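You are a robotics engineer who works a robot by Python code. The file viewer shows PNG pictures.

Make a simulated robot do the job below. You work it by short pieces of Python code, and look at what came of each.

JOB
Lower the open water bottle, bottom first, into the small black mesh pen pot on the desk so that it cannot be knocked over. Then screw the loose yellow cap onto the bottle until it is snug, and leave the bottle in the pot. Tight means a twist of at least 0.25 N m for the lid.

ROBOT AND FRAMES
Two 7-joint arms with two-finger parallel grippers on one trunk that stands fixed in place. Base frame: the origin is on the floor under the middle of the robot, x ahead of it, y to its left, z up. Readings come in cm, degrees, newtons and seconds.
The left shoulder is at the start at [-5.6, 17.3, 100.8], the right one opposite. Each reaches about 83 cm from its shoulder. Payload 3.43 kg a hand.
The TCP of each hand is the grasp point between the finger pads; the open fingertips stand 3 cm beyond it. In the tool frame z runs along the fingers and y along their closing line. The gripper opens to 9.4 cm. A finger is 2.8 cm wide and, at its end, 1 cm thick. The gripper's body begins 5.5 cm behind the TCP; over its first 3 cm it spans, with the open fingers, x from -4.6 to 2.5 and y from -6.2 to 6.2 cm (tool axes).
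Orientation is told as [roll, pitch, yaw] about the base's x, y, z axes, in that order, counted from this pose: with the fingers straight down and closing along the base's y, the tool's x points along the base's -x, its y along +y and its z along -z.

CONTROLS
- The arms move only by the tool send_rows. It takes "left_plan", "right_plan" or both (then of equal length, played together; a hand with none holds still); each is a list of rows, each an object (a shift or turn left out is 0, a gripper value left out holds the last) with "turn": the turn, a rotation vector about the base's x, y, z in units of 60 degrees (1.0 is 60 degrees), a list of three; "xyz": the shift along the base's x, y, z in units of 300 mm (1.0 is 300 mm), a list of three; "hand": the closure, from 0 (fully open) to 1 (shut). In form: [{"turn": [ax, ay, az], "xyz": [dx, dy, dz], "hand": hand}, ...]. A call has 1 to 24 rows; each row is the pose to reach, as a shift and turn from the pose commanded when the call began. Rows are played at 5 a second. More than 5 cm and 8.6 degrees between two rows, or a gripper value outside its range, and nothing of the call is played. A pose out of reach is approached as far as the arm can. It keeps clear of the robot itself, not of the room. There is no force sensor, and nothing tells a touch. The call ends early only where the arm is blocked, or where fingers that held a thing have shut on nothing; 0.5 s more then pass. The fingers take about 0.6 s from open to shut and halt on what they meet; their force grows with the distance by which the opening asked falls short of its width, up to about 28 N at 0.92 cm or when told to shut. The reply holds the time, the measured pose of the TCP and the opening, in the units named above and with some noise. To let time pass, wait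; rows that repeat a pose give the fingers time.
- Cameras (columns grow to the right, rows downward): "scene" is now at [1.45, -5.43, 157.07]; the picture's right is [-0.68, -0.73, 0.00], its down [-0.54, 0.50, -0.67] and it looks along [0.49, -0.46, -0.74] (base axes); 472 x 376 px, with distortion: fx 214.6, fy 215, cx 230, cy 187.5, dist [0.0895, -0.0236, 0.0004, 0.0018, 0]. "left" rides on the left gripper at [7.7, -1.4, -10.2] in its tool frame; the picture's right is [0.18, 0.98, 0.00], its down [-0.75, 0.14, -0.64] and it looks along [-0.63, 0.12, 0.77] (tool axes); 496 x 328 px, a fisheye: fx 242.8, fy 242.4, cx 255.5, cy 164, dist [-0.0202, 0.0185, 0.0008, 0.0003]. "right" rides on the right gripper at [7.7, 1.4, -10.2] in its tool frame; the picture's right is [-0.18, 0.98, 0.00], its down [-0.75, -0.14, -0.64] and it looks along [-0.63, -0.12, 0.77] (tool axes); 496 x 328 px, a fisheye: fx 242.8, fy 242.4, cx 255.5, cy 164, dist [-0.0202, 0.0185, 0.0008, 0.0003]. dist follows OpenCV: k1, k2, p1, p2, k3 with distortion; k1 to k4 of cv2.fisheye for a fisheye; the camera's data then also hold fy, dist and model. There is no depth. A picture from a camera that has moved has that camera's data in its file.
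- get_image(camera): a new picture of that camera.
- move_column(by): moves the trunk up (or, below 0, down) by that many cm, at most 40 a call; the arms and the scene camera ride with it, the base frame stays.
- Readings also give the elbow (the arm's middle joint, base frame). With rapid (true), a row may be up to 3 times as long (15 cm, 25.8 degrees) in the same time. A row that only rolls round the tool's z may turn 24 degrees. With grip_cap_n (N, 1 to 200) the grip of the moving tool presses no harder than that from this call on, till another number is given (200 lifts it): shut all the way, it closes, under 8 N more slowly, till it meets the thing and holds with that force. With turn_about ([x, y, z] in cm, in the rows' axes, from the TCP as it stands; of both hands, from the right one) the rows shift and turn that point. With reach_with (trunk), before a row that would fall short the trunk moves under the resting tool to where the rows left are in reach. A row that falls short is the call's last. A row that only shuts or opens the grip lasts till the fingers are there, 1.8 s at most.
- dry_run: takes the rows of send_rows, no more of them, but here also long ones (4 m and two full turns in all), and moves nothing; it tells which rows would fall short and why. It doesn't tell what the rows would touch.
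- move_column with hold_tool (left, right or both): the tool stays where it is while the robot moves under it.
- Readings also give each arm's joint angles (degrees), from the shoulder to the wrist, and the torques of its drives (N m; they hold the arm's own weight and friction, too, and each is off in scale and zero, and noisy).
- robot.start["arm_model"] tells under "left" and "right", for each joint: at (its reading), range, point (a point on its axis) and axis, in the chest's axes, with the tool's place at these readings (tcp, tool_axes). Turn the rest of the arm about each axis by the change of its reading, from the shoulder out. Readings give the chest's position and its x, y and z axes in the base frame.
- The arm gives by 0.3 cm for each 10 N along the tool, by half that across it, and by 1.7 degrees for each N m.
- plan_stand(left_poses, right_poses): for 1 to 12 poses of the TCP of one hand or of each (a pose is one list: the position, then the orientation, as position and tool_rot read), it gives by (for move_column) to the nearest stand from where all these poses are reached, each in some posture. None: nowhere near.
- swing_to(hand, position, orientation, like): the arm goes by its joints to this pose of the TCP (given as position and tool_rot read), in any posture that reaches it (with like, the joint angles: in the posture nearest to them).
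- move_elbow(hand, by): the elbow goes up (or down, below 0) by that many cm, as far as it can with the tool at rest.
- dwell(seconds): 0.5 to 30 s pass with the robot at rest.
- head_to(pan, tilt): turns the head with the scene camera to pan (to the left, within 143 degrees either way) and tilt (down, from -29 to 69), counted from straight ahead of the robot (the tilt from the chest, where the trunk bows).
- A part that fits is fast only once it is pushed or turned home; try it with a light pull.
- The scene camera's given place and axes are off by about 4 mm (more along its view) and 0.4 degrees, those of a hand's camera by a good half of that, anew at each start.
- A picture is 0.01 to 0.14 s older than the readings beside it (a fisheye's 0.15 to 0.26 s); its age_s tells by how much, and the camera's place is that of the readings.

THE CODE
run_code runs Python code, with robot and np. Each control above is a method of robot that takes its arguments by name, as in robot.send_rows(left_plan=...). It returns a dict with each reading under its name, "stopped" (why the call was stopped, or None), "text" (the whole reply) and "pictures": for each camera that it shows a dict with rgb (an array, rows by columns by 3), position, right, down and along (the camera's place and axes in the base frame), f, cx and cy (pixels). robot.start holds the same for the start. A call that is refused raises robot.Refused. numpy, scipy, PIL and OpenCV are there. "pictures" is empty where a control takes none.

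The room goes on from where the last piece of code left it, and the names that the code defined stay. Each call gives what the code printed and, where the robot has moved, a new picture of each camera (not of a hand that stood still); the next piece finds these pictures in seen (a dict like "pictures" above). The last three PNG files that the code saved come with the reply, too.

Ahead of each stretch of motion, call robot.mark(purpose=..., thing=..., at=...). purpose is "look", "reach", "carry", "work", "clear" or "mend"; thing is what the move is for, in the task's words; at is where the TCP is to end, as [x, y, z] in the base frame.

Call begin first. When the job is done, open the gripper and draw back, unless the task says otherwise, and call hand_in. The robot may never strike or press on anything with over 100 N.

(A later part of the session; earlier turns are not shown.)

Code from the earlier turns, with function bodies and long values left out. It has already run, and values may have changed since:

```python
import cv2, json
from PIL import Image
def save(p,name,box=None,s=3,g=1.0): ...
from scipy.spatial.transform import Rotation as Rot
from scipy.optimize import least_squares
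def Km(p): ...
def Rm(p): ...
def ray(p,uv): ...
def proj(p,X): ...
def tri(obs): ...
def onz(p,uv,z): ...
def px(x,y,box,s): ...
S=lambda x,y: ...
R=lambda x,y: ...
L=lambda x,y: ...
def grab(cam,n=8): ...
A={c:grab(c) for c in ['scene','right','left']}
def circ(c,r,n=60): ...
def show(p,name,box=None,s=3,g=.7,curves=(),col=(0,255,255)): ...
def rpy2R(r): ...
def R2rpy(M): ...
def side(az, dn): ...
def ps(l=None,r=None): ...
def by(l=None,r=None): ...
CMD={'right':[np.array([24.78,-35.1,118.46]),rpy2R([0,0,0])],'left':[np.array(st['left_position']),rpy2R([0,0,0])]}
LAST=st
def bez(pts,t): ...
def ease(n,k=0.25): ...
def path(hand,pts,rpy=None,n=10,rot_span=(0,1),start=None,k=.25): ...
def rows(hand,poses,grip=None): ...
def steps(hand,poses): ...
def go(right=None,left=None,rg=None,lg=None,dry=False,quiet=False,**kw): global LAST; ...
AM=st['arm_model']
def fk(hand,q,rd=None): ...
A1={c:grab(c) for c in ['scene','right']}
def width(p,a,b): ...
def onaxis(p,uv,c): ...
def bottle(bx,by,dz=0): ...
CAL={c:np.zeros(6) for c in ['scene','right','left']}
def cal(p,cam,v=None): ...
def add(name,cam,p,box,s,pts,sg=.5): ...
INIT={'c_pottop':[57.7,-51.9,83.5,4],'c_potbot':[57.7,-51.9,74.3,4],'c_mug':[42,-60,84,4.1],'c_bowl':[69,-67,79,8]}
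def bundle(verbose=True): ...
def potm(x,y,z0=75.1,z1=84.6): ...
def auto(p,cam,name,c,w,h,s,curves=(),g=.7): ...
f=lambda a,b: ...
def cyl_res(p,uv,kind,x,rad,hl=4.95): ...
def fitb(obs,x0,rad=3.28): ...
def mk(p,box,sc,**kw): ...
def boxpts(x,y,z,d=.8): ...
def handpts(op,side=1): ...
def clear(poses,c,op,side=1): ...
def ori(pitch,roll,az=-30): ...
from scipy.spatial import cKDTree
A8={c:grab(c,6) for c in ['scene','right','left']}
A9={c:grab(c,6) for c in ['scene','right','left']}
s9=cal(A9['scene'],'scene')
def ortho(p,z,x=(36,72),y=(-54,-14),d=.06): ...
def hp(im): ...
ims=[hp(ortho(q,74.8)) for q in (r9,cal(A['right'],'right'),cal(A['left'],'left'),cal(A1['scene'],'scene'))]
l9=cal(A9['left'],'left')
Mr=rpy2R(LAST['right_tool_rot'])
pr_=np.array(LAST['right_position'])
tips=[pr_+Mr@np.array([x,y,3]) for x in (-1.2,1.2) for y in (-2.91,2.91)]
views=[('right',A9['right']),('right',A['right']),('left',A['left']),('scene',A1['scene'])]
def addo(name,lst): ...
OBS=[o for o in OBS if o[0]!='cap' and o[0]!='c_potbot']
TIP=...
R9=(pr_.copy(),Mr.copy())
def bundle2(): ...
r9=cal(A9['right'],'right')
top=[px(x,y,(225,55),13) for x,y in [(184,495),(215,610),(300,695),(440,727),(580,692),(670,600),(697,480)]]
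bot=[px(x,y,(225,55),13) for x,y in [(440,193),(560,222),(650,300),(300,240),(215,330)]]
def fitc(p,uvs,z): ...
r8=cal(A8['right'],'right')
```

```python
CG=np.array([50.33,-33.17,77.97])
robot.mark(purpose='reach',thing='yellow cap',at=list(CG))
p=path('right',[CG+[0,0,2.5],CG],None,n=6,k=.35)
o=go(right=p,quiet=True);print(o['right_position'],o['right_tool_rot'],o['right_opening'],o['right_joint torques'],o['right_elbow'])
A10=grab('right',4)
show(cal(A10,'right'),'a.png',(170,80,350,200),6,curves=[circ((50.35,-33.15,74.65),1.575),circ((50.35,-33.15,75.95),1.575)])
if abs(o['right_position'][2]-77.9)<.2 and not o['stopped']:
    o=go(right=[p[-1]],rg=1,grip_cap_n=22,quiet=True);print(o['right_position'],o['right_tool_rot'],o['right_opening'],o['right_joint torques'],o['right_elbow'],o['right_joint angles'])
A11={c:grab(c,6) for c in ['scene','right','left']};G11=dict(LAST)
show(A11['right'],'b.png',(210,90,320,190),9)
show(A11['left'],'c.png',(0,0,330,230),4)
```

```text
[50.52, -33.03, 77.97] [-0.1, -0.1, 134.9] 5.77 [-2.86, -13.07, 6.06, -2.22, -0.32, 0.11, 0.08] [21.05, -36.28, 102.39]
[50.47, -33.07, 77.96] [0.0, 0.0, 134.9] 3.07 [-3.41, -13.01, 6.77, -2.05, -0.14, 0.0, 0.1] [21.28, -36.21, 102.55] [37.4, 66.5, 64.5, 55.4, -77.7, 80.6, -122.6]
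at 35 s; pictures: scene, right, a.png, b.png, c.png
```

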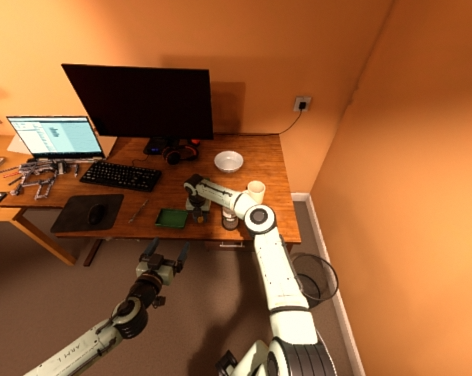

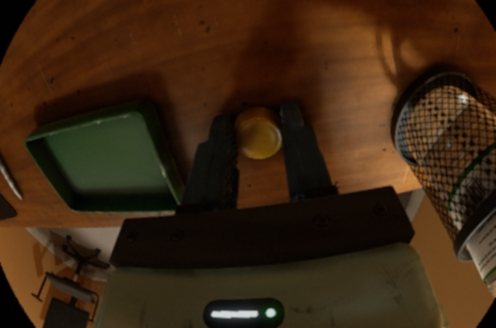

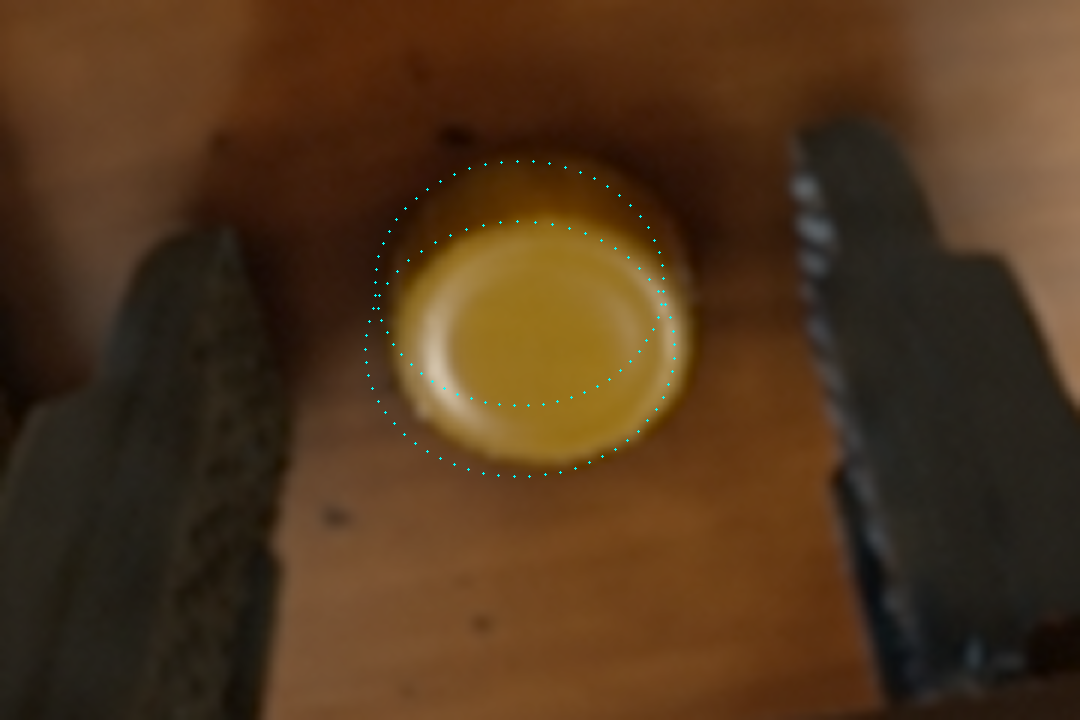

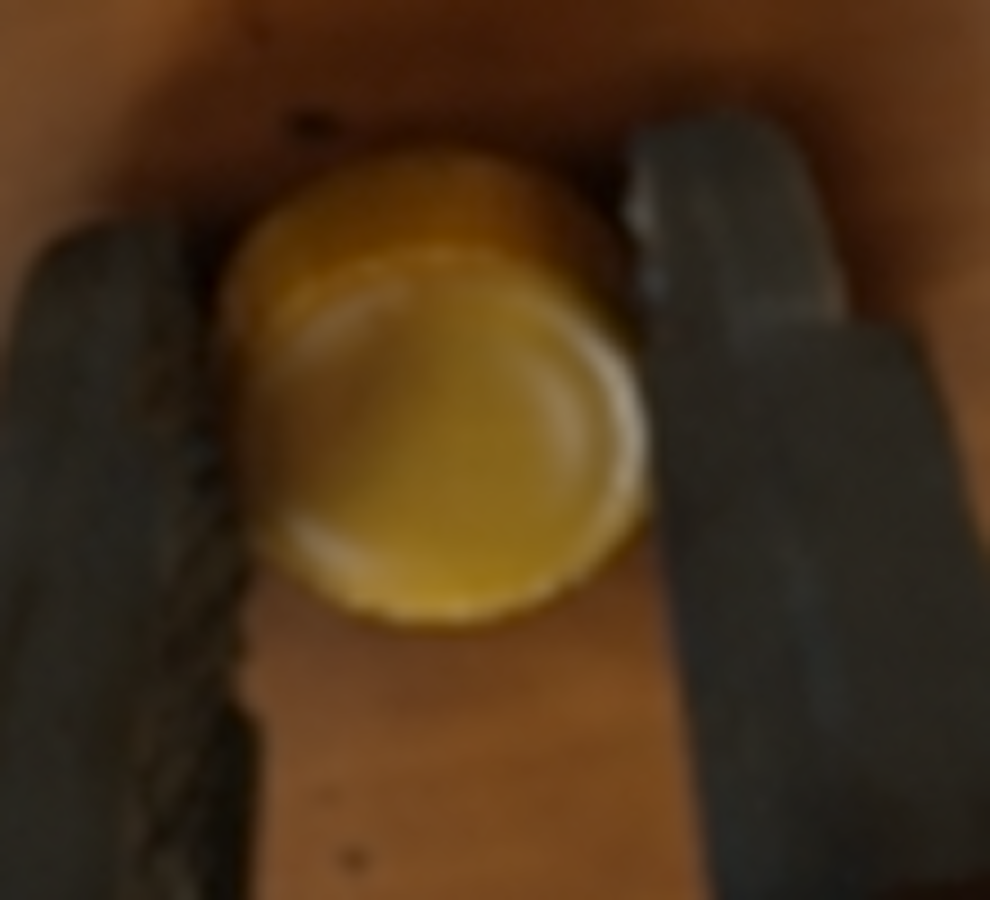

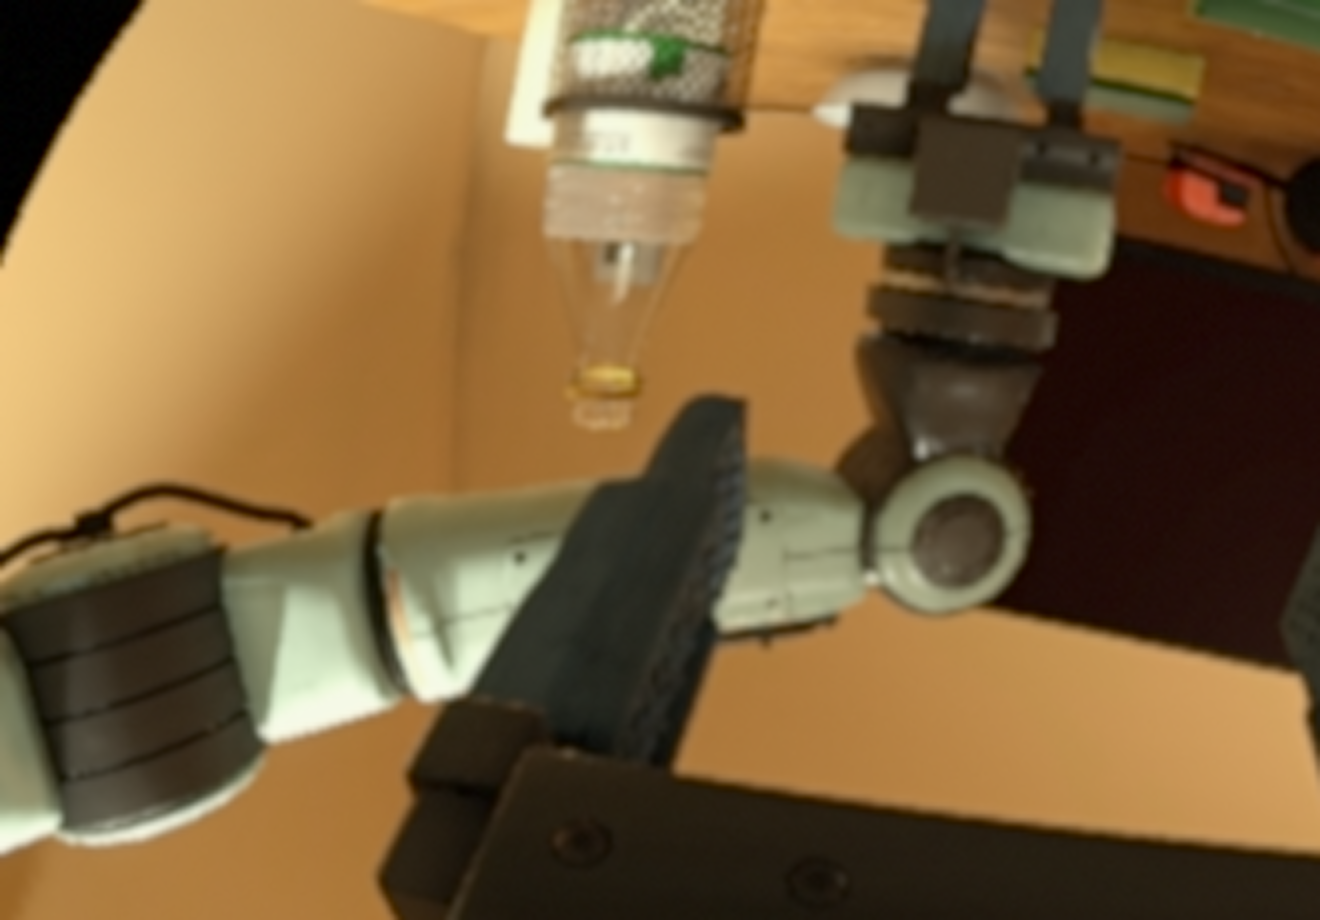

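```python
Wn=np.array([40.1,-41.65])
HV=np.array([40.1,-41.65,103.9])
pr=path('right',[CG+[0,0,10],[47.5,-35,101],[45,-37.5,105.5],HV],[0,0,160],n=18,rot_span=(.3,1),k=.25)
rpyL=[0,-77,-54];zL=rpy2R(rpyL)[:,2];LG=np.array([40.1,-41.65,87.15])-0.2*zL
pl=path('left',[[31,-21,92],LG-14*zL,LG-7*zL,LG],rpyL,n=20,rot_span=(0,.6),k=.35)
pl=[tuple(CMD['left'])]*1+pl;pr=pr+[pr[-1]]*3
print(clear(pr,Wn,3.1));print(clear(pl,Wn,9.4,-1))
print(np.array([cKDTree(handpts(9.4,-1)@Ml.T+a).query(handpts(3.1)@M.T+b)[0].min() for (a,Ml),(b,M) in zip(pl,pr)]))
go(right=pr,left=pl,dry=True)
```

```text
[2.93 3.69 3.55 3.57 4.11 3.87 3.66 4.9  4.57 3.57 2.93 3.12 3.77 4.35
 4.57 4.52 4.37 4.3  4.3  4.3  4.3 ]
[20.89 20.69 20.13 19.22 18.02 16.59 15.01 13.35 11.65  9.88  8.18  6.54
  4.92  3.55  2.3   1.58  1.37  1.39  1.4   1.4   1.4 ]
[15.38 14.97 14.47 14.03 13.32 12.82 12.68 13.05 11.76 10.96 10.62 10.65
 10.95 11.41 10.47  9.49  8.73  8.32  8.18  8.16  8.16]
[(np.float64(2.8929926708829674), np.float64(2.4198686303222887)), (np.float64(2.254760395313868), np.float64(0.334864685829896))]
left hand would fall short: row 9, 10, 11, 12, 13, 14, 15, 16, 17, 18, 19, 20, 21 (row 9: joint 2, 5 at its end (1 is at the shoulder); short by 1.2 cm and 1.0 degrees; another posture of the arm reaches the last pose; with reach_with the robot looks for a place from which the rows are in reach)
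at 35 s; pictures: scene
```

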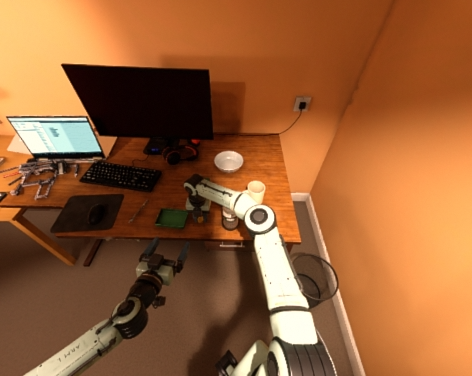

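```python
def ik(hand,p,M,q0,w=0.02,fix=None):
    rg=np.array(AM[hand]['range']);q0=np.clip(np.array(q0,float),rg[:,0]+.5,rg[:,1]-.5)
    def f(q):
        a,Mq,_,_=fk(hand,q);r=np.r_[a-p,Rot.from_matrix(Mq@M.T).as_rotvec(degrees=True)*.3,w*(q-q0)*.1]
        return r
    s=least_squares(f,q0,bounds=(rg[:,0],rg[:,1]));return s.x,np.linalg.norm(s.fun[:6])
rng=np.random.default_rng(0);rg=np.array(AM['left']['range']);sol=[]
for i in range(40):
    q,e=ik('left',LG,rpy2R(rpyL),rng.uniform(rg[:,0],rg[:,1]))
    if e<.1: sol.append(q)
for q in sorted(sol,key=lambda q:q[0]): print(q.round(0),fk('left',q)[2][3].round(0))
q=np.array(LAST['left_joint angles'])
print('follow')
for p,M in pl[1::2]:
    q,e=ik('left',p,M,q,.1);print(q.round(0),round(e,2),fk('left',q)[2][3].round(0))
```

```text
[-84. 113. -88.  69.  -6. -38.  87.] [  1. -14.  98.]
[-83. 118. -97.  69.  -6. -39.  96.] [  1. -14.  96.]
[-51.  77.  -5.  69.  -2. -32. -13.] [ 17.  -5. 110.]
[-50.  77.  -3.  69.  -2. -32. -15.] [ 17.  -4. 110.]
[-44.  77.   6.  69.  -1. -32. -26.] [ 19.  -3. 109.]
[-44.  77.   8.  69.  -1. -32. -27.] [ 19.  -3. 109.]
[-41.  77.  13.  69.   0. -32. -33.] [ 20.  -2. 108.]
[-37.  78.  19.  69.   1. -32. -41.] [ 21.  -1. 107.]
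[-29.  82.  34.  69.   3. -32. -59.] [ 23.   1. 104.]
[-27.  84.  38.  69.   4. -32. -64.] [ 23.   2. 103.]
[-24.  87.  46.  69.   5. -33. -73.] [ 24.   3. 101.]
[-22.  89.  49.  69.   5. -33. -78.] [ 24.   3. 100.]
[-19.  92.  56.  69.   6. -33. -86.] [24.  4. 98.]
[-17.  97.  64.  69.   7. -34. -97.] [24.  4. 96.]
[ -14.  104.   76.   69.    7.  -35. -112.] [23.  4. 92.]
[ -13.  110.   85.   69.    7.  -36. -123.] [22.  4. 90.]
[ -13.  116.   93.   69.    7.  -37. -133.] [21.  3. 87.]
[ -13.  113.   89.   69.    7.  -36. -129.] [21.  4. 88.]
[111. -84. 142.  69.  -6. -34.  26.] [  9. -10. 110.]
[111. -84. 142.  69.  -6. -34.  26.] [  9. -10. 110.]
[111. -84. 142.  69.  -6. -34.  26.] [  9. -10. 110.]
follow
[  30.   69.   70.  125. -164.   37.   81.] 0.0 [ 23.  32. 102.]
[  27.   73.   71.  126. -164.   42.   79.] 0.01 [ 24.  31. 101.]
[  23.   83.   74.  125. -164.   50.   72.] 0.04 [25. 27. 96.]
[  19.  100.   81.  121. -164.   57.   55.] 0.19 [24. 22. 88.]
[  14.  111.   87.  114. -164.   58.   44.] 0.76 [22. 17. 84.]
[   8.  112.   87.  105. -164.   54.   44.] 1.24 [23. 14. 85.]
[   1.  108.   84.   95. -164.   49.   49.] 1.39 [24. 11. 88.]
[  -5.  106.   82.   85. -164.   43.   54.] 1.33 [24.  8. 90.]
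[ -10.  105.   80.   75. -164.   38.   56.] 1.19 [23.  6. 91.]
[ -13.  105.   80.   69. -164.   35.   57.] 1.08 [23.  4. 92.]
at 35 s; pictures: none, as the robot has not moved
```

```python
robot.mark(purpose='carry',thing='yellow cap',at=[40.1,-41.65,99.3])
o=go(right=pr[:18])
A12={c:grab(c,6) for c in ['scene','right','left']};G12=dict(LAST)
show(A12['right'],'a.png',(200,60,320,180),8)
show(A12['left'],'b.png',(100,60,200,160),9)
q0=np.array(LAST['left_joint angles'])
XR=handpts(3.1)@CMD['right'][1].T+CMD['right'][0];TR=cKDTree(XR)
for back in (10,14):
    PG=LG-back*zL
    q1,e=ik('left',PG,rpy2R(rpyL),[-20,80,40,105,5,-55,-65],.05);print(PG,q1.round(0),e,fk('left',q1)[2][3])
    for t in np.linspace(0,1,9):
        a,M,pts,_=fk('left',q0+t*(q1-q0));X=handpts(9.4,-1)@M.T+a
        print(a,X[:,2].min().round(1),clear([(a,M)],Wn,9.4,-1),TR.query(X)[0].min().round(1),pts[3].round(0))
```

```text
clock: 38.6
left_position: [37.94, -13.0, 93.15]
left_tool_rot: [-0.5, -73.9, -53.2]
left_opening: 9.38
left_joint angles: [29.6, 68.1, 70.3, 124.9, -163.8, 36.7, 81.8]
left_joint torques: [-4.54, -8.67, 8.55, -0.33, -0.58, -0.18, -0.17]
left_elbow: [23.39, 32.49, 103.04]
right_position: [40.07, -41.78, 103.86]
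right_tool_rot: [0.1, 0.1, 159.9]
right_opening: 3.07
right_joint angles: [56.5, 38.4, 82.0, 62.1, -61.5, 101.1, -156.9]
right_joint torques: [-1.93, -12.47, 8.09, -2.92, -0.04, -0.06, 0.06]
right_elbow: [11.05, -39.89, 117.08]
right joints allow a turn about the tool's z of: [340.0, -20.0]
trunk travel left (down, up): [-28.4, 5.1]
chest position: [-8.53, -0.02, 101.23]
chest axes: [[0.9903, 0.0, -0.1391], [0.0, 1.0, 0.0001], [0.1391, -0.0001, 0.9903]]
head pan, tilt: [-42.8, 47.7]
[ 34.26 -33.61  89.44] [-16.  73.  42. 100.   3. -48. -65.] 0.0013253271114753889 [ 25.27   9.41 107.08]
[ 37.93 -13.01  93.18] 85.7 [20.95] 20.9 [ 23.  32. 103.]
[ 32.89 -17.26  89.63] 83.9 [19.07] 22.1 [ 24.  30. 103.]
[ 27.88 -20.93  88.81] 83.2 [15.91] 20.6 [ 25.  27. 104.]
[ 24.35 -24.33  90.06] 83.3 [13.68] 18.6 [ 26.  24. 104.]
[ 23.11 -27.6   92.16] 84.0 [12.53] 16.1 [ 26.  21. 105.]
[ 24.25 -30.63  93.83] 84.5 [10.27] 12.9 [ 27.  18. 105.]
[ 27.17 -33.    94.07] 84.4 [6.84] 9.8 [ 26.  15. 106.]
[ 30.88 -34.16  92.52] 83.2 [4.45] 9.2 [ 26.  12. 106.]
[ 34.26 -33.61  89.44] 81.4 [5.06] 11.8 [ 25.   9. 107.]
[ 31.97 -30.46  90.34] [-13.  69.  43. 111.   3. -53. -64.] 0.001186396202445641 [ 25.46  11.88 108.58]
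[ 37.93 -13.01  93.18] 85.7 [20.95] 20.9 [ 23.  32. 103.]
[ 32.01 -17.18  89.82] 84.0 [19.75] 22.5 [ 24.  30. 103.]
[ 26.25 -20.53  89.31] 83.5 [16.63] 20.9 [ 25.  27. 104.]
[ 22.16 -23.47  90.94] 83.9 [15.74] 19.6 [ 26.  25. 105.]
[ 20.61 -26.28  93.4 ] 84.9 [15.66] 17.8 [ 26.  22. 105.]
[ 21.65 -28.89  95.27] 85.6 [13.76] 14.8 [ 26.  20. 106.]
[ 24.63 -30.88  95.51] 85.5 [10.55] 11.5 [ 26.  17. 107.]
[ 28.46 -31.6   93.74] 84.2 [8.09] 10.3 [ 26.  14. 108.]
[ 31.97 -30.46  90.34] 82.3 [8.68] 12.9 [ 25.  12. 109.]
at 39 s; pictures: scene, right, a.png, b.png
```

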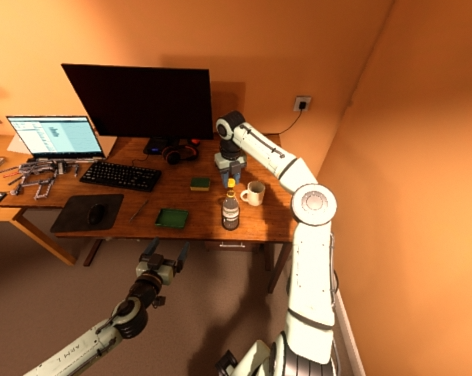

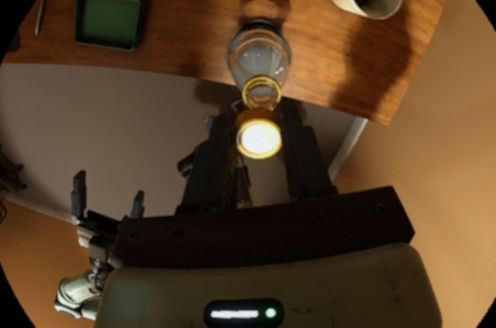

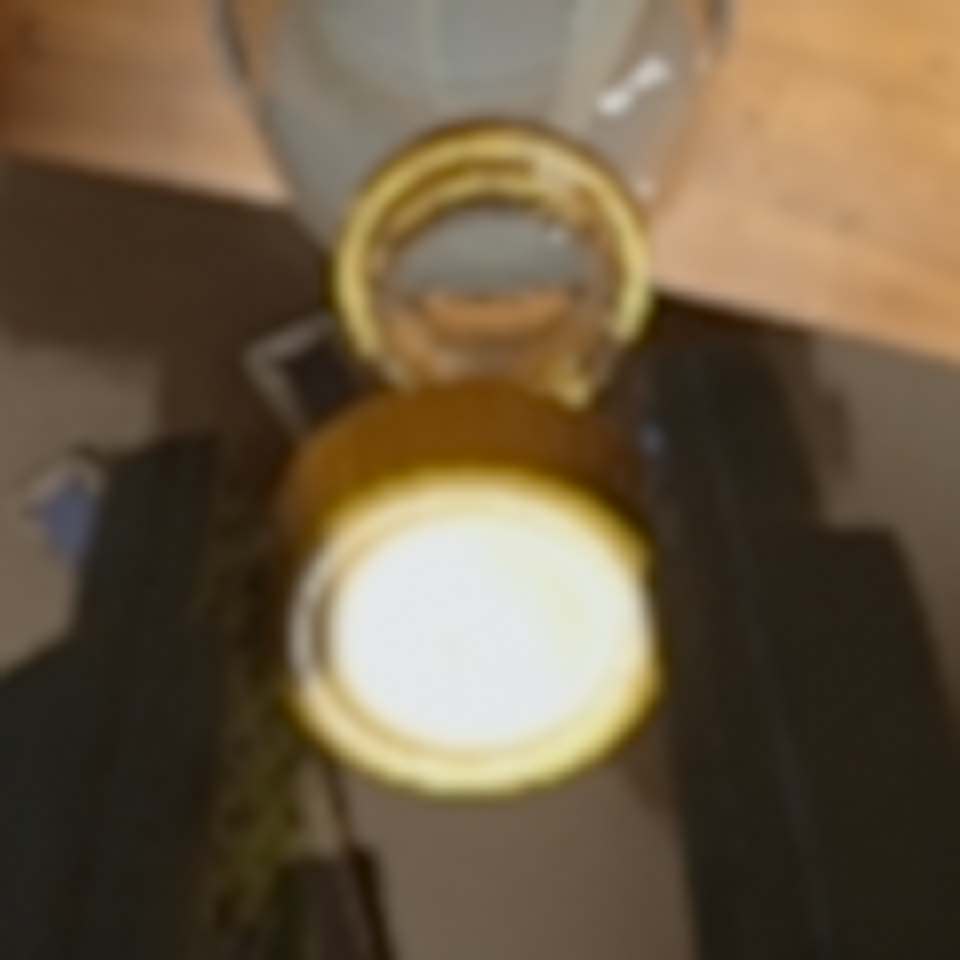

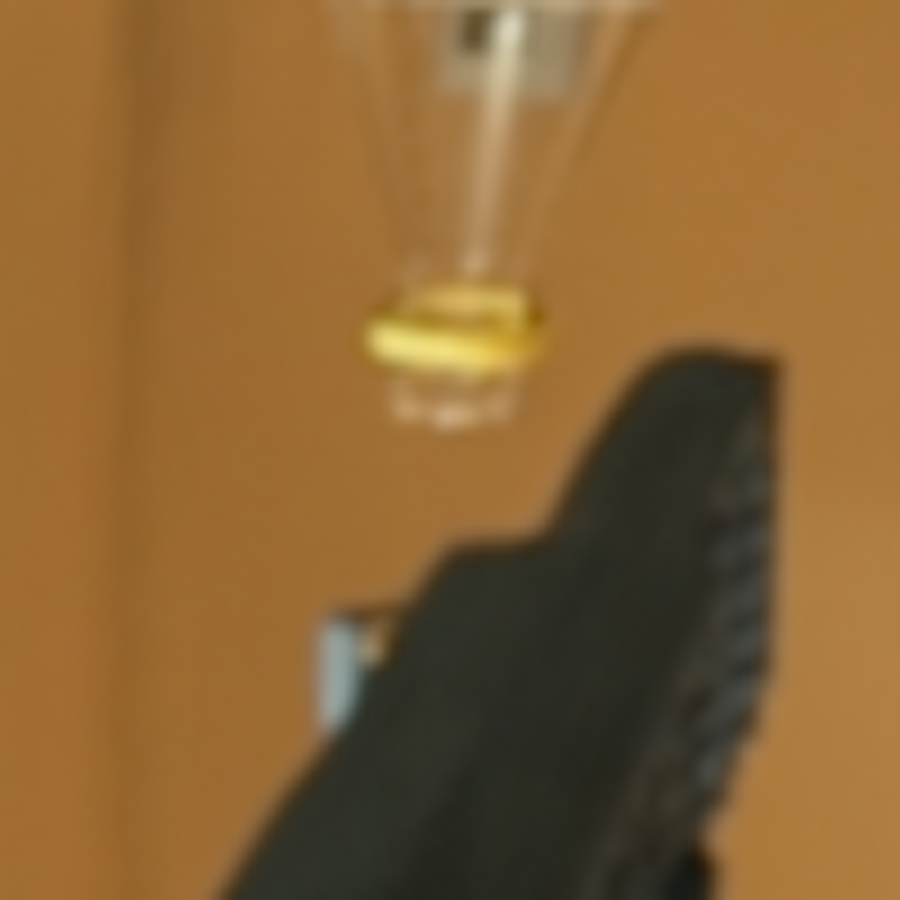

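```python
robot.mark(purpose='reach',thing='water bottle',at=[float(v) for v in LG])
o=robot.swing_to(hand='left',position=[float(v) for v in PG],orientation=rpyL,like=[float(v) for v in q1]);LAST=o;print(o['text'])
CMD['left']=[PG.copy(),rpy2R(rpyL)]
A13={c:grab(c,6) for c in ['scene','right','left']};G13=dict(LAST)
prof=[(81.6,3.27),(86.6,3.27),(94.95,1.6),(95.5,1.6),(96.57,1.25)]
show(cal(A13['left'],'left'),'a.png',(170,0,330,230),5,curves=bottle(*Wn))
show(A13['left'],'b.png',(210,130,280,215),12)
```

```text
clock: 43.0
left_position: [31.98, -30.35, 90.33]
left_tool_rot: [-0.5, -77.1, -53.5]
left_opening: 9.38
left_joint angles: [-14.6, 67.1, 40.8, 110.5, 3.0, -52.9, -61.2]
left_joint torques: [-5.07, -11.06, 7.38, -1.56, -0.61, -0.83, -0.16]
left_elbow: [25.11, 11.37, 109.29]
right_position: [40.09, -41.78, 103.85]
right_tool_rot: [0.1, 0.1, 159.8]
right_opening: 3.07
right_joint angles: [56.6, 38.4, 82.0, 62.3, -61.5, 101.0, -156.8]
right_joint torques: [-2.06, -11.82, 7.84, -3.31, -0.09, -0.01, 0.08]
right_elbow: [10.88, -40.18, 117.2]
trunk travel left (down, up): [-28.4, 5.1]
chest position: [-8.49, -0.01, 101.27]
chest axes: [[0.9903, 0.0, -0.1389], [0.0, 1.0, 0.0], [0.1389, 0.0, 0.9903]]
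head pan, tilt: [-42.8, 47.7]
at 43 s; pictures: scene, left, a.png, b.png
```

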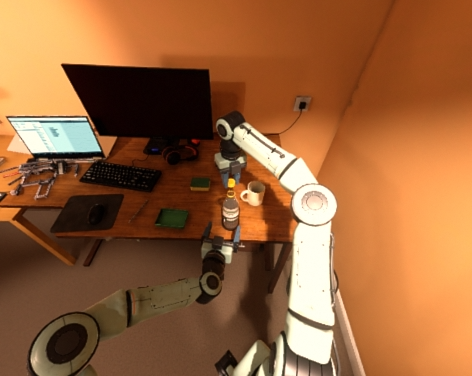

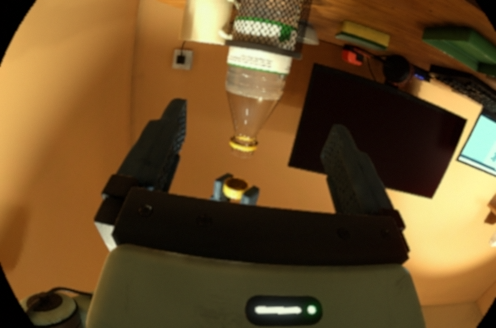

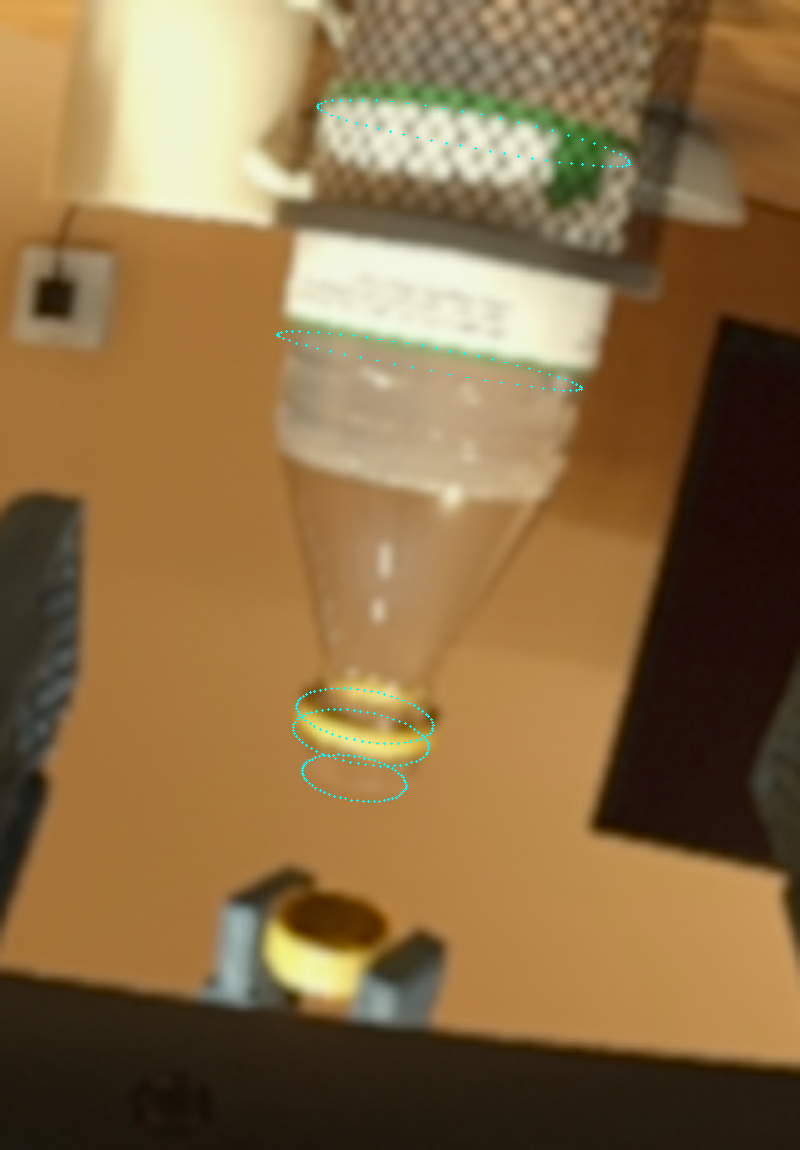

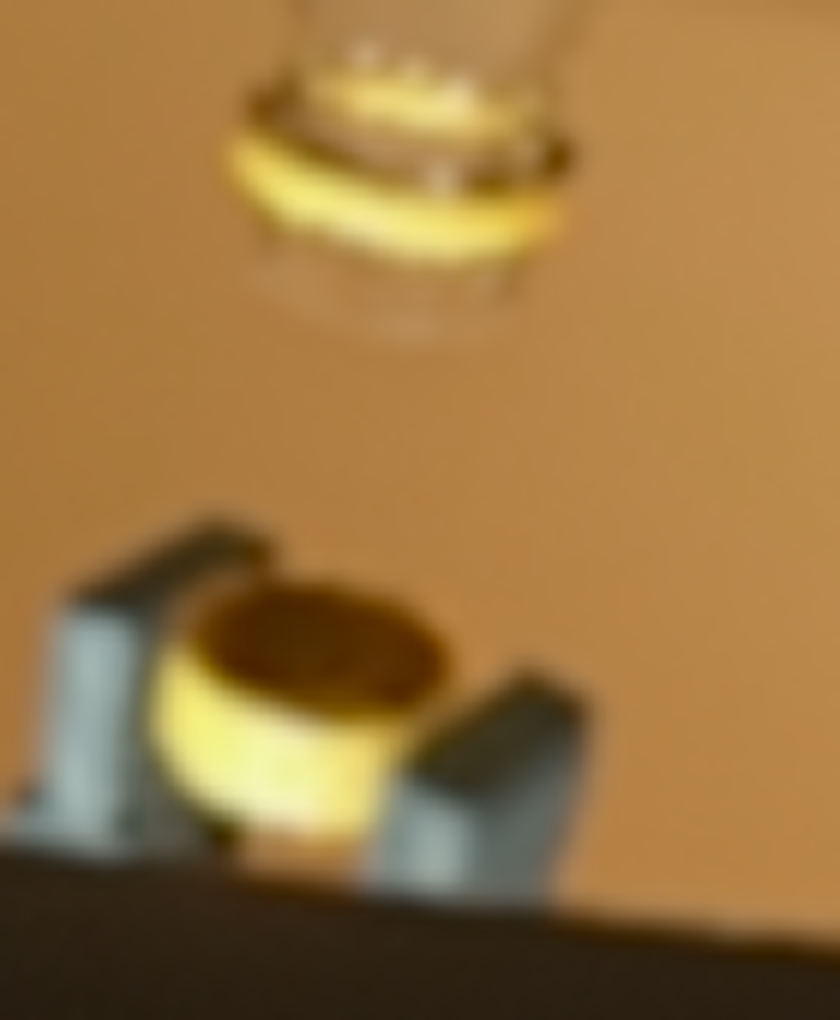

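```python
l=cal(A13['left'],'left');Ml=rpy2R(G13['left_tool_rot']);pl_=np.array(G13['left_position'])
def toolcam(p,pos,M):
    q=dict(p);q['position']=(p['position']-pos)@M;q['right'],q['down'],q['along']=Rm(p)@M;return q
lt=toolcam(l,pl_,Ml);print(lt['position'],toolcam(A13['left'],pl_,Ml)['position'])
print('tips',onz(lt,px(82,499,(170,0),5),3),onz(lt,px(518,620,(230,0),5),3),onz(lt,px(449,782,(230,0),5),3))
f=lambda a,b:width(l,px(*a,(170,0),5),px(*b,(170,0),5))
for nm,w,rr in [('label',f((292,260),(607,315)),3.28),('pot',f((275,215),(660,283)),4.0),('ring',width(l,px(226,150,(210,130),12),px(568,205,(210,130),12)),1.6),('cap',width(l,px(158,670,(210,130),12),px(468,690,(210,130),12)),1.57)]:
    u=np.array([np.cos(np.radians(w[0])),np.sin(np.radians(w[0]))]);d=(Wn-l['position'][:2])@u
    print(nm,w,l['position'][:2]+rr/w[1]*u,l['position'][:2]+d*u,d*w[1])
print('z',[onaxis(l,px(x,y,(170,0),5),Wn) for x,y in [(275,225),(657,298),(286,318),(595,375)]],onaxis(l,px(322,652,(210,130),12),Wn),onaxis(l,px(398,165,(210,130),12),Wn),onaxis(l,px(336,647,(210,130),12),Wn))
r=cal(A12['right'],'right');Mr=rpy2R(G12['right_tool_rot']);pr_=np.array(G12['right_position']);rt=toolcam(r,pr_,Mr);print(rt['position'])
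top=[px(x,y,(200,60),8) for x,y in [(288,650),(305,720),(375,780),(470,797),(570,775),(640,715),(662,670)]]
bot=[px(x,y,(200,60),8) for x,y in [(278,505),(310,450),(380,400),(480,378),(570,402),(630,455)]]
for z in (3.05,3.15,3.3): print(z,fitc(rt,bot,z),fitc(rt,top,z-1.2))
rg_=[px(x,y,(200,60),8) for x,y in [(333,280),(350,345),(352,205),(410,145),(490,125),(570,140),(635,205),(654,280),(640,335)]]
print('ring',[fitc(r,rg_,z) for z in (95.3,95.5)])
```

```text
[  8.3   -1.58 -10.64] [  7.84  -1.46 -10.13]
tips [ 1.58 -4.71  3.  ] [1.61 4.98 3.  ] [-1.19  4.95  3.  ]
label (np.float64(-50.38185036095868), np.float64(0.12760712774151803)) [ 39.9 -41.2] [ 40.2  -41.57] 3.3412346669187714
pot (np.float64(-49.91152889892437), np.float64(0.15506037905391853)) [ 40.12 -41.13] [ 40.37 -41.43] 4.059758544047426
ring (np.float64(-50.56777774346082), np.float64(0.0640069547469492)) [ 39.38 -40.7 ] [ 40.14 -41.62] 1.6759615826678047
cap (np.float64(-50.536780862331746), np.float64(0.06239835087763915)) [ 39.5  -40.82] [ 40.15 -41.61] 1.6338399655691827
z [(np.float64(84.29), np.float64(3.68)), (np.float64(84.34), np.float64(4.41)), (np.float64(86.24), np.float64(3.13)), (np.float64(86.26), np.float64(3.49))] (np.float64(100.62), np.float64(0.11)) (np.float64(95.05), np.float64(0.04)) (np.float64(100.53), np.float64(0.25))
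[  7.92   1.43 -10.22]
3.05 [-0.19  0.06  1.56] [-0.34  0.06  1.43]
3.15 [-0.25  0.05  1.57] [-0.41  0.05  1.44]
3.3 [-0.34  0.03  1.59] [-0.51  0.04  1.46]
ring [array([ 39.73, -42.07,   1.69]), array([ 39.81, -42.11,   1.68])]
at 43 s; pictures: none, as the robot has not moved
```

```python
LG=np.array([40.02,-41.68,87.1])-0.2*zL
p=path('left',[LG],None,n=8,k=.35)
d=go(left=p,dry=True)
if 'every row' in d['text']:
    robot.mark(purpose='reach',thing='water bottle',at=[float(v) for v in LG])
    o=go(left=p,lg=0,quiet=True);print(o['left_position'],o['left_tool_rot'],o['left_joint angles'],o['left_joint torques'])
    A14={c:grab(c,6) for c in ['right','left']};G14=dict(LAST)
    show(cal(A14['left'],'left'),'a.png',(110,0,400,215),4,curves=bottle(*Wn))
    show(A14['right'],'b.png',(170,0,350,180),6)
```

```text
[(np.float64(2.3251002139897046), np.float64(3.555968236953806e-15))]
every row is in reach
[40.0, -41.54, 87.09] [-0.5, -77.1, -53.5] [-27.2, 84.1, 38.0, 68.5, 3.5, -31.9, -63.4] [-6.29, -13.04, 6.95, -3.01, -0.4, -0.6, -0.16]
at 45 s; pictures: scene, left, a.png, b.png
```

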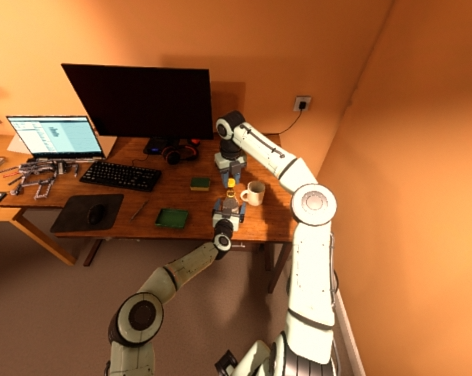

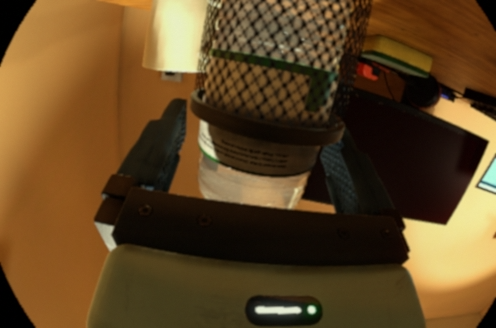

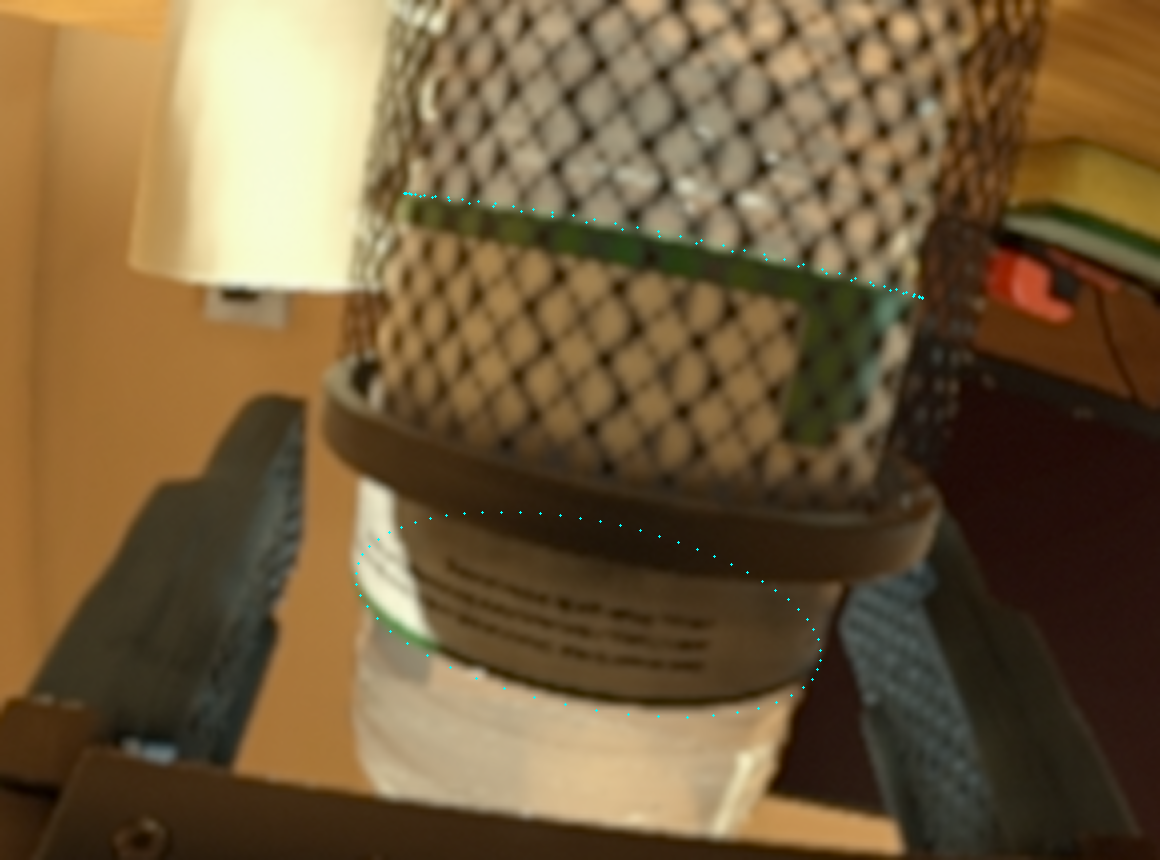

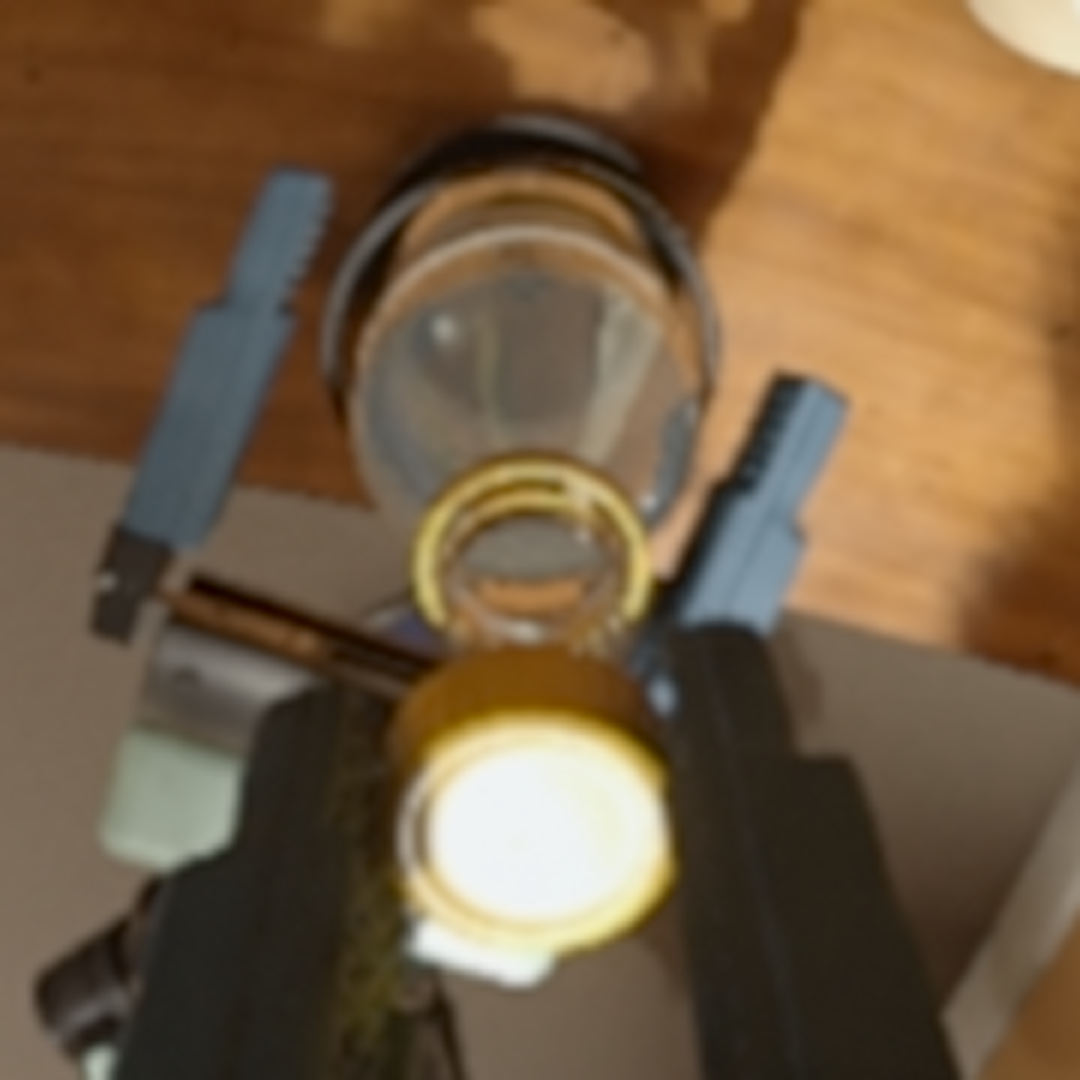

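```python
o=go(left=[tuple(CMD['left'])],lg=1,grip_cap_n=26)
A15={c:grab(c,8) for c in ['right','left','scene']};G15=dict(LAST)
show(cal(A15['left'],'left'),'a.png',(110,0,400,215),4,curves=bottle(*Wn))
show(A15['right'],'b.png',(220,65,300,170),10,g=.8)
show(A15['scene'],'c.png',(205,160,255,215),18,g=.9)
```

```text
clock: 46.0
left_position: [39.96, -41.58, 87.09]
left_tool_rot: [-0.1, -76.9, -53.9]
left_opening: 6.53
left_joint angles: [-27.3, 84.1, 38.0, 68.6, 3.4, -32.0, -63.5]
left_joint torques: [-5.64, -13.4, 6.9, -2.9, -0.49, -0.74, -0.09]
left_elbow: [22.65, 1.77, 103.43]
right_position: [40.07, -41.78, 103.85]
right_tool_rot: [0.1, 0.1, 159.8]
right_opening: 3.07
right_joint angles: [56.4, 38.4, 82.0, 62.0, -61.5, 101.1, -156.9]
right_joint torques: [-2.4, -12.16, 7.87, -3.35, -0.11, 0.0, 0.08]
right_elbow: [10.76, -39.9, 116.89]
left joints allow a turn about the tool's z of: [220.0, -310.0]
trunk travel left (down, up): [-28.4, 5.1]
chest position: [-8.54, -0.01, 101.2]
chest axes: [[0.9902, 0.0, -0.1393], [0.0, 1.0, 0.0], [0.1393, 0.0, 0.9902]]
head pan, tilt: [-42.8, 47.7]
at 46 s; pictures: scene, left, a.png, b.png, c.png
```

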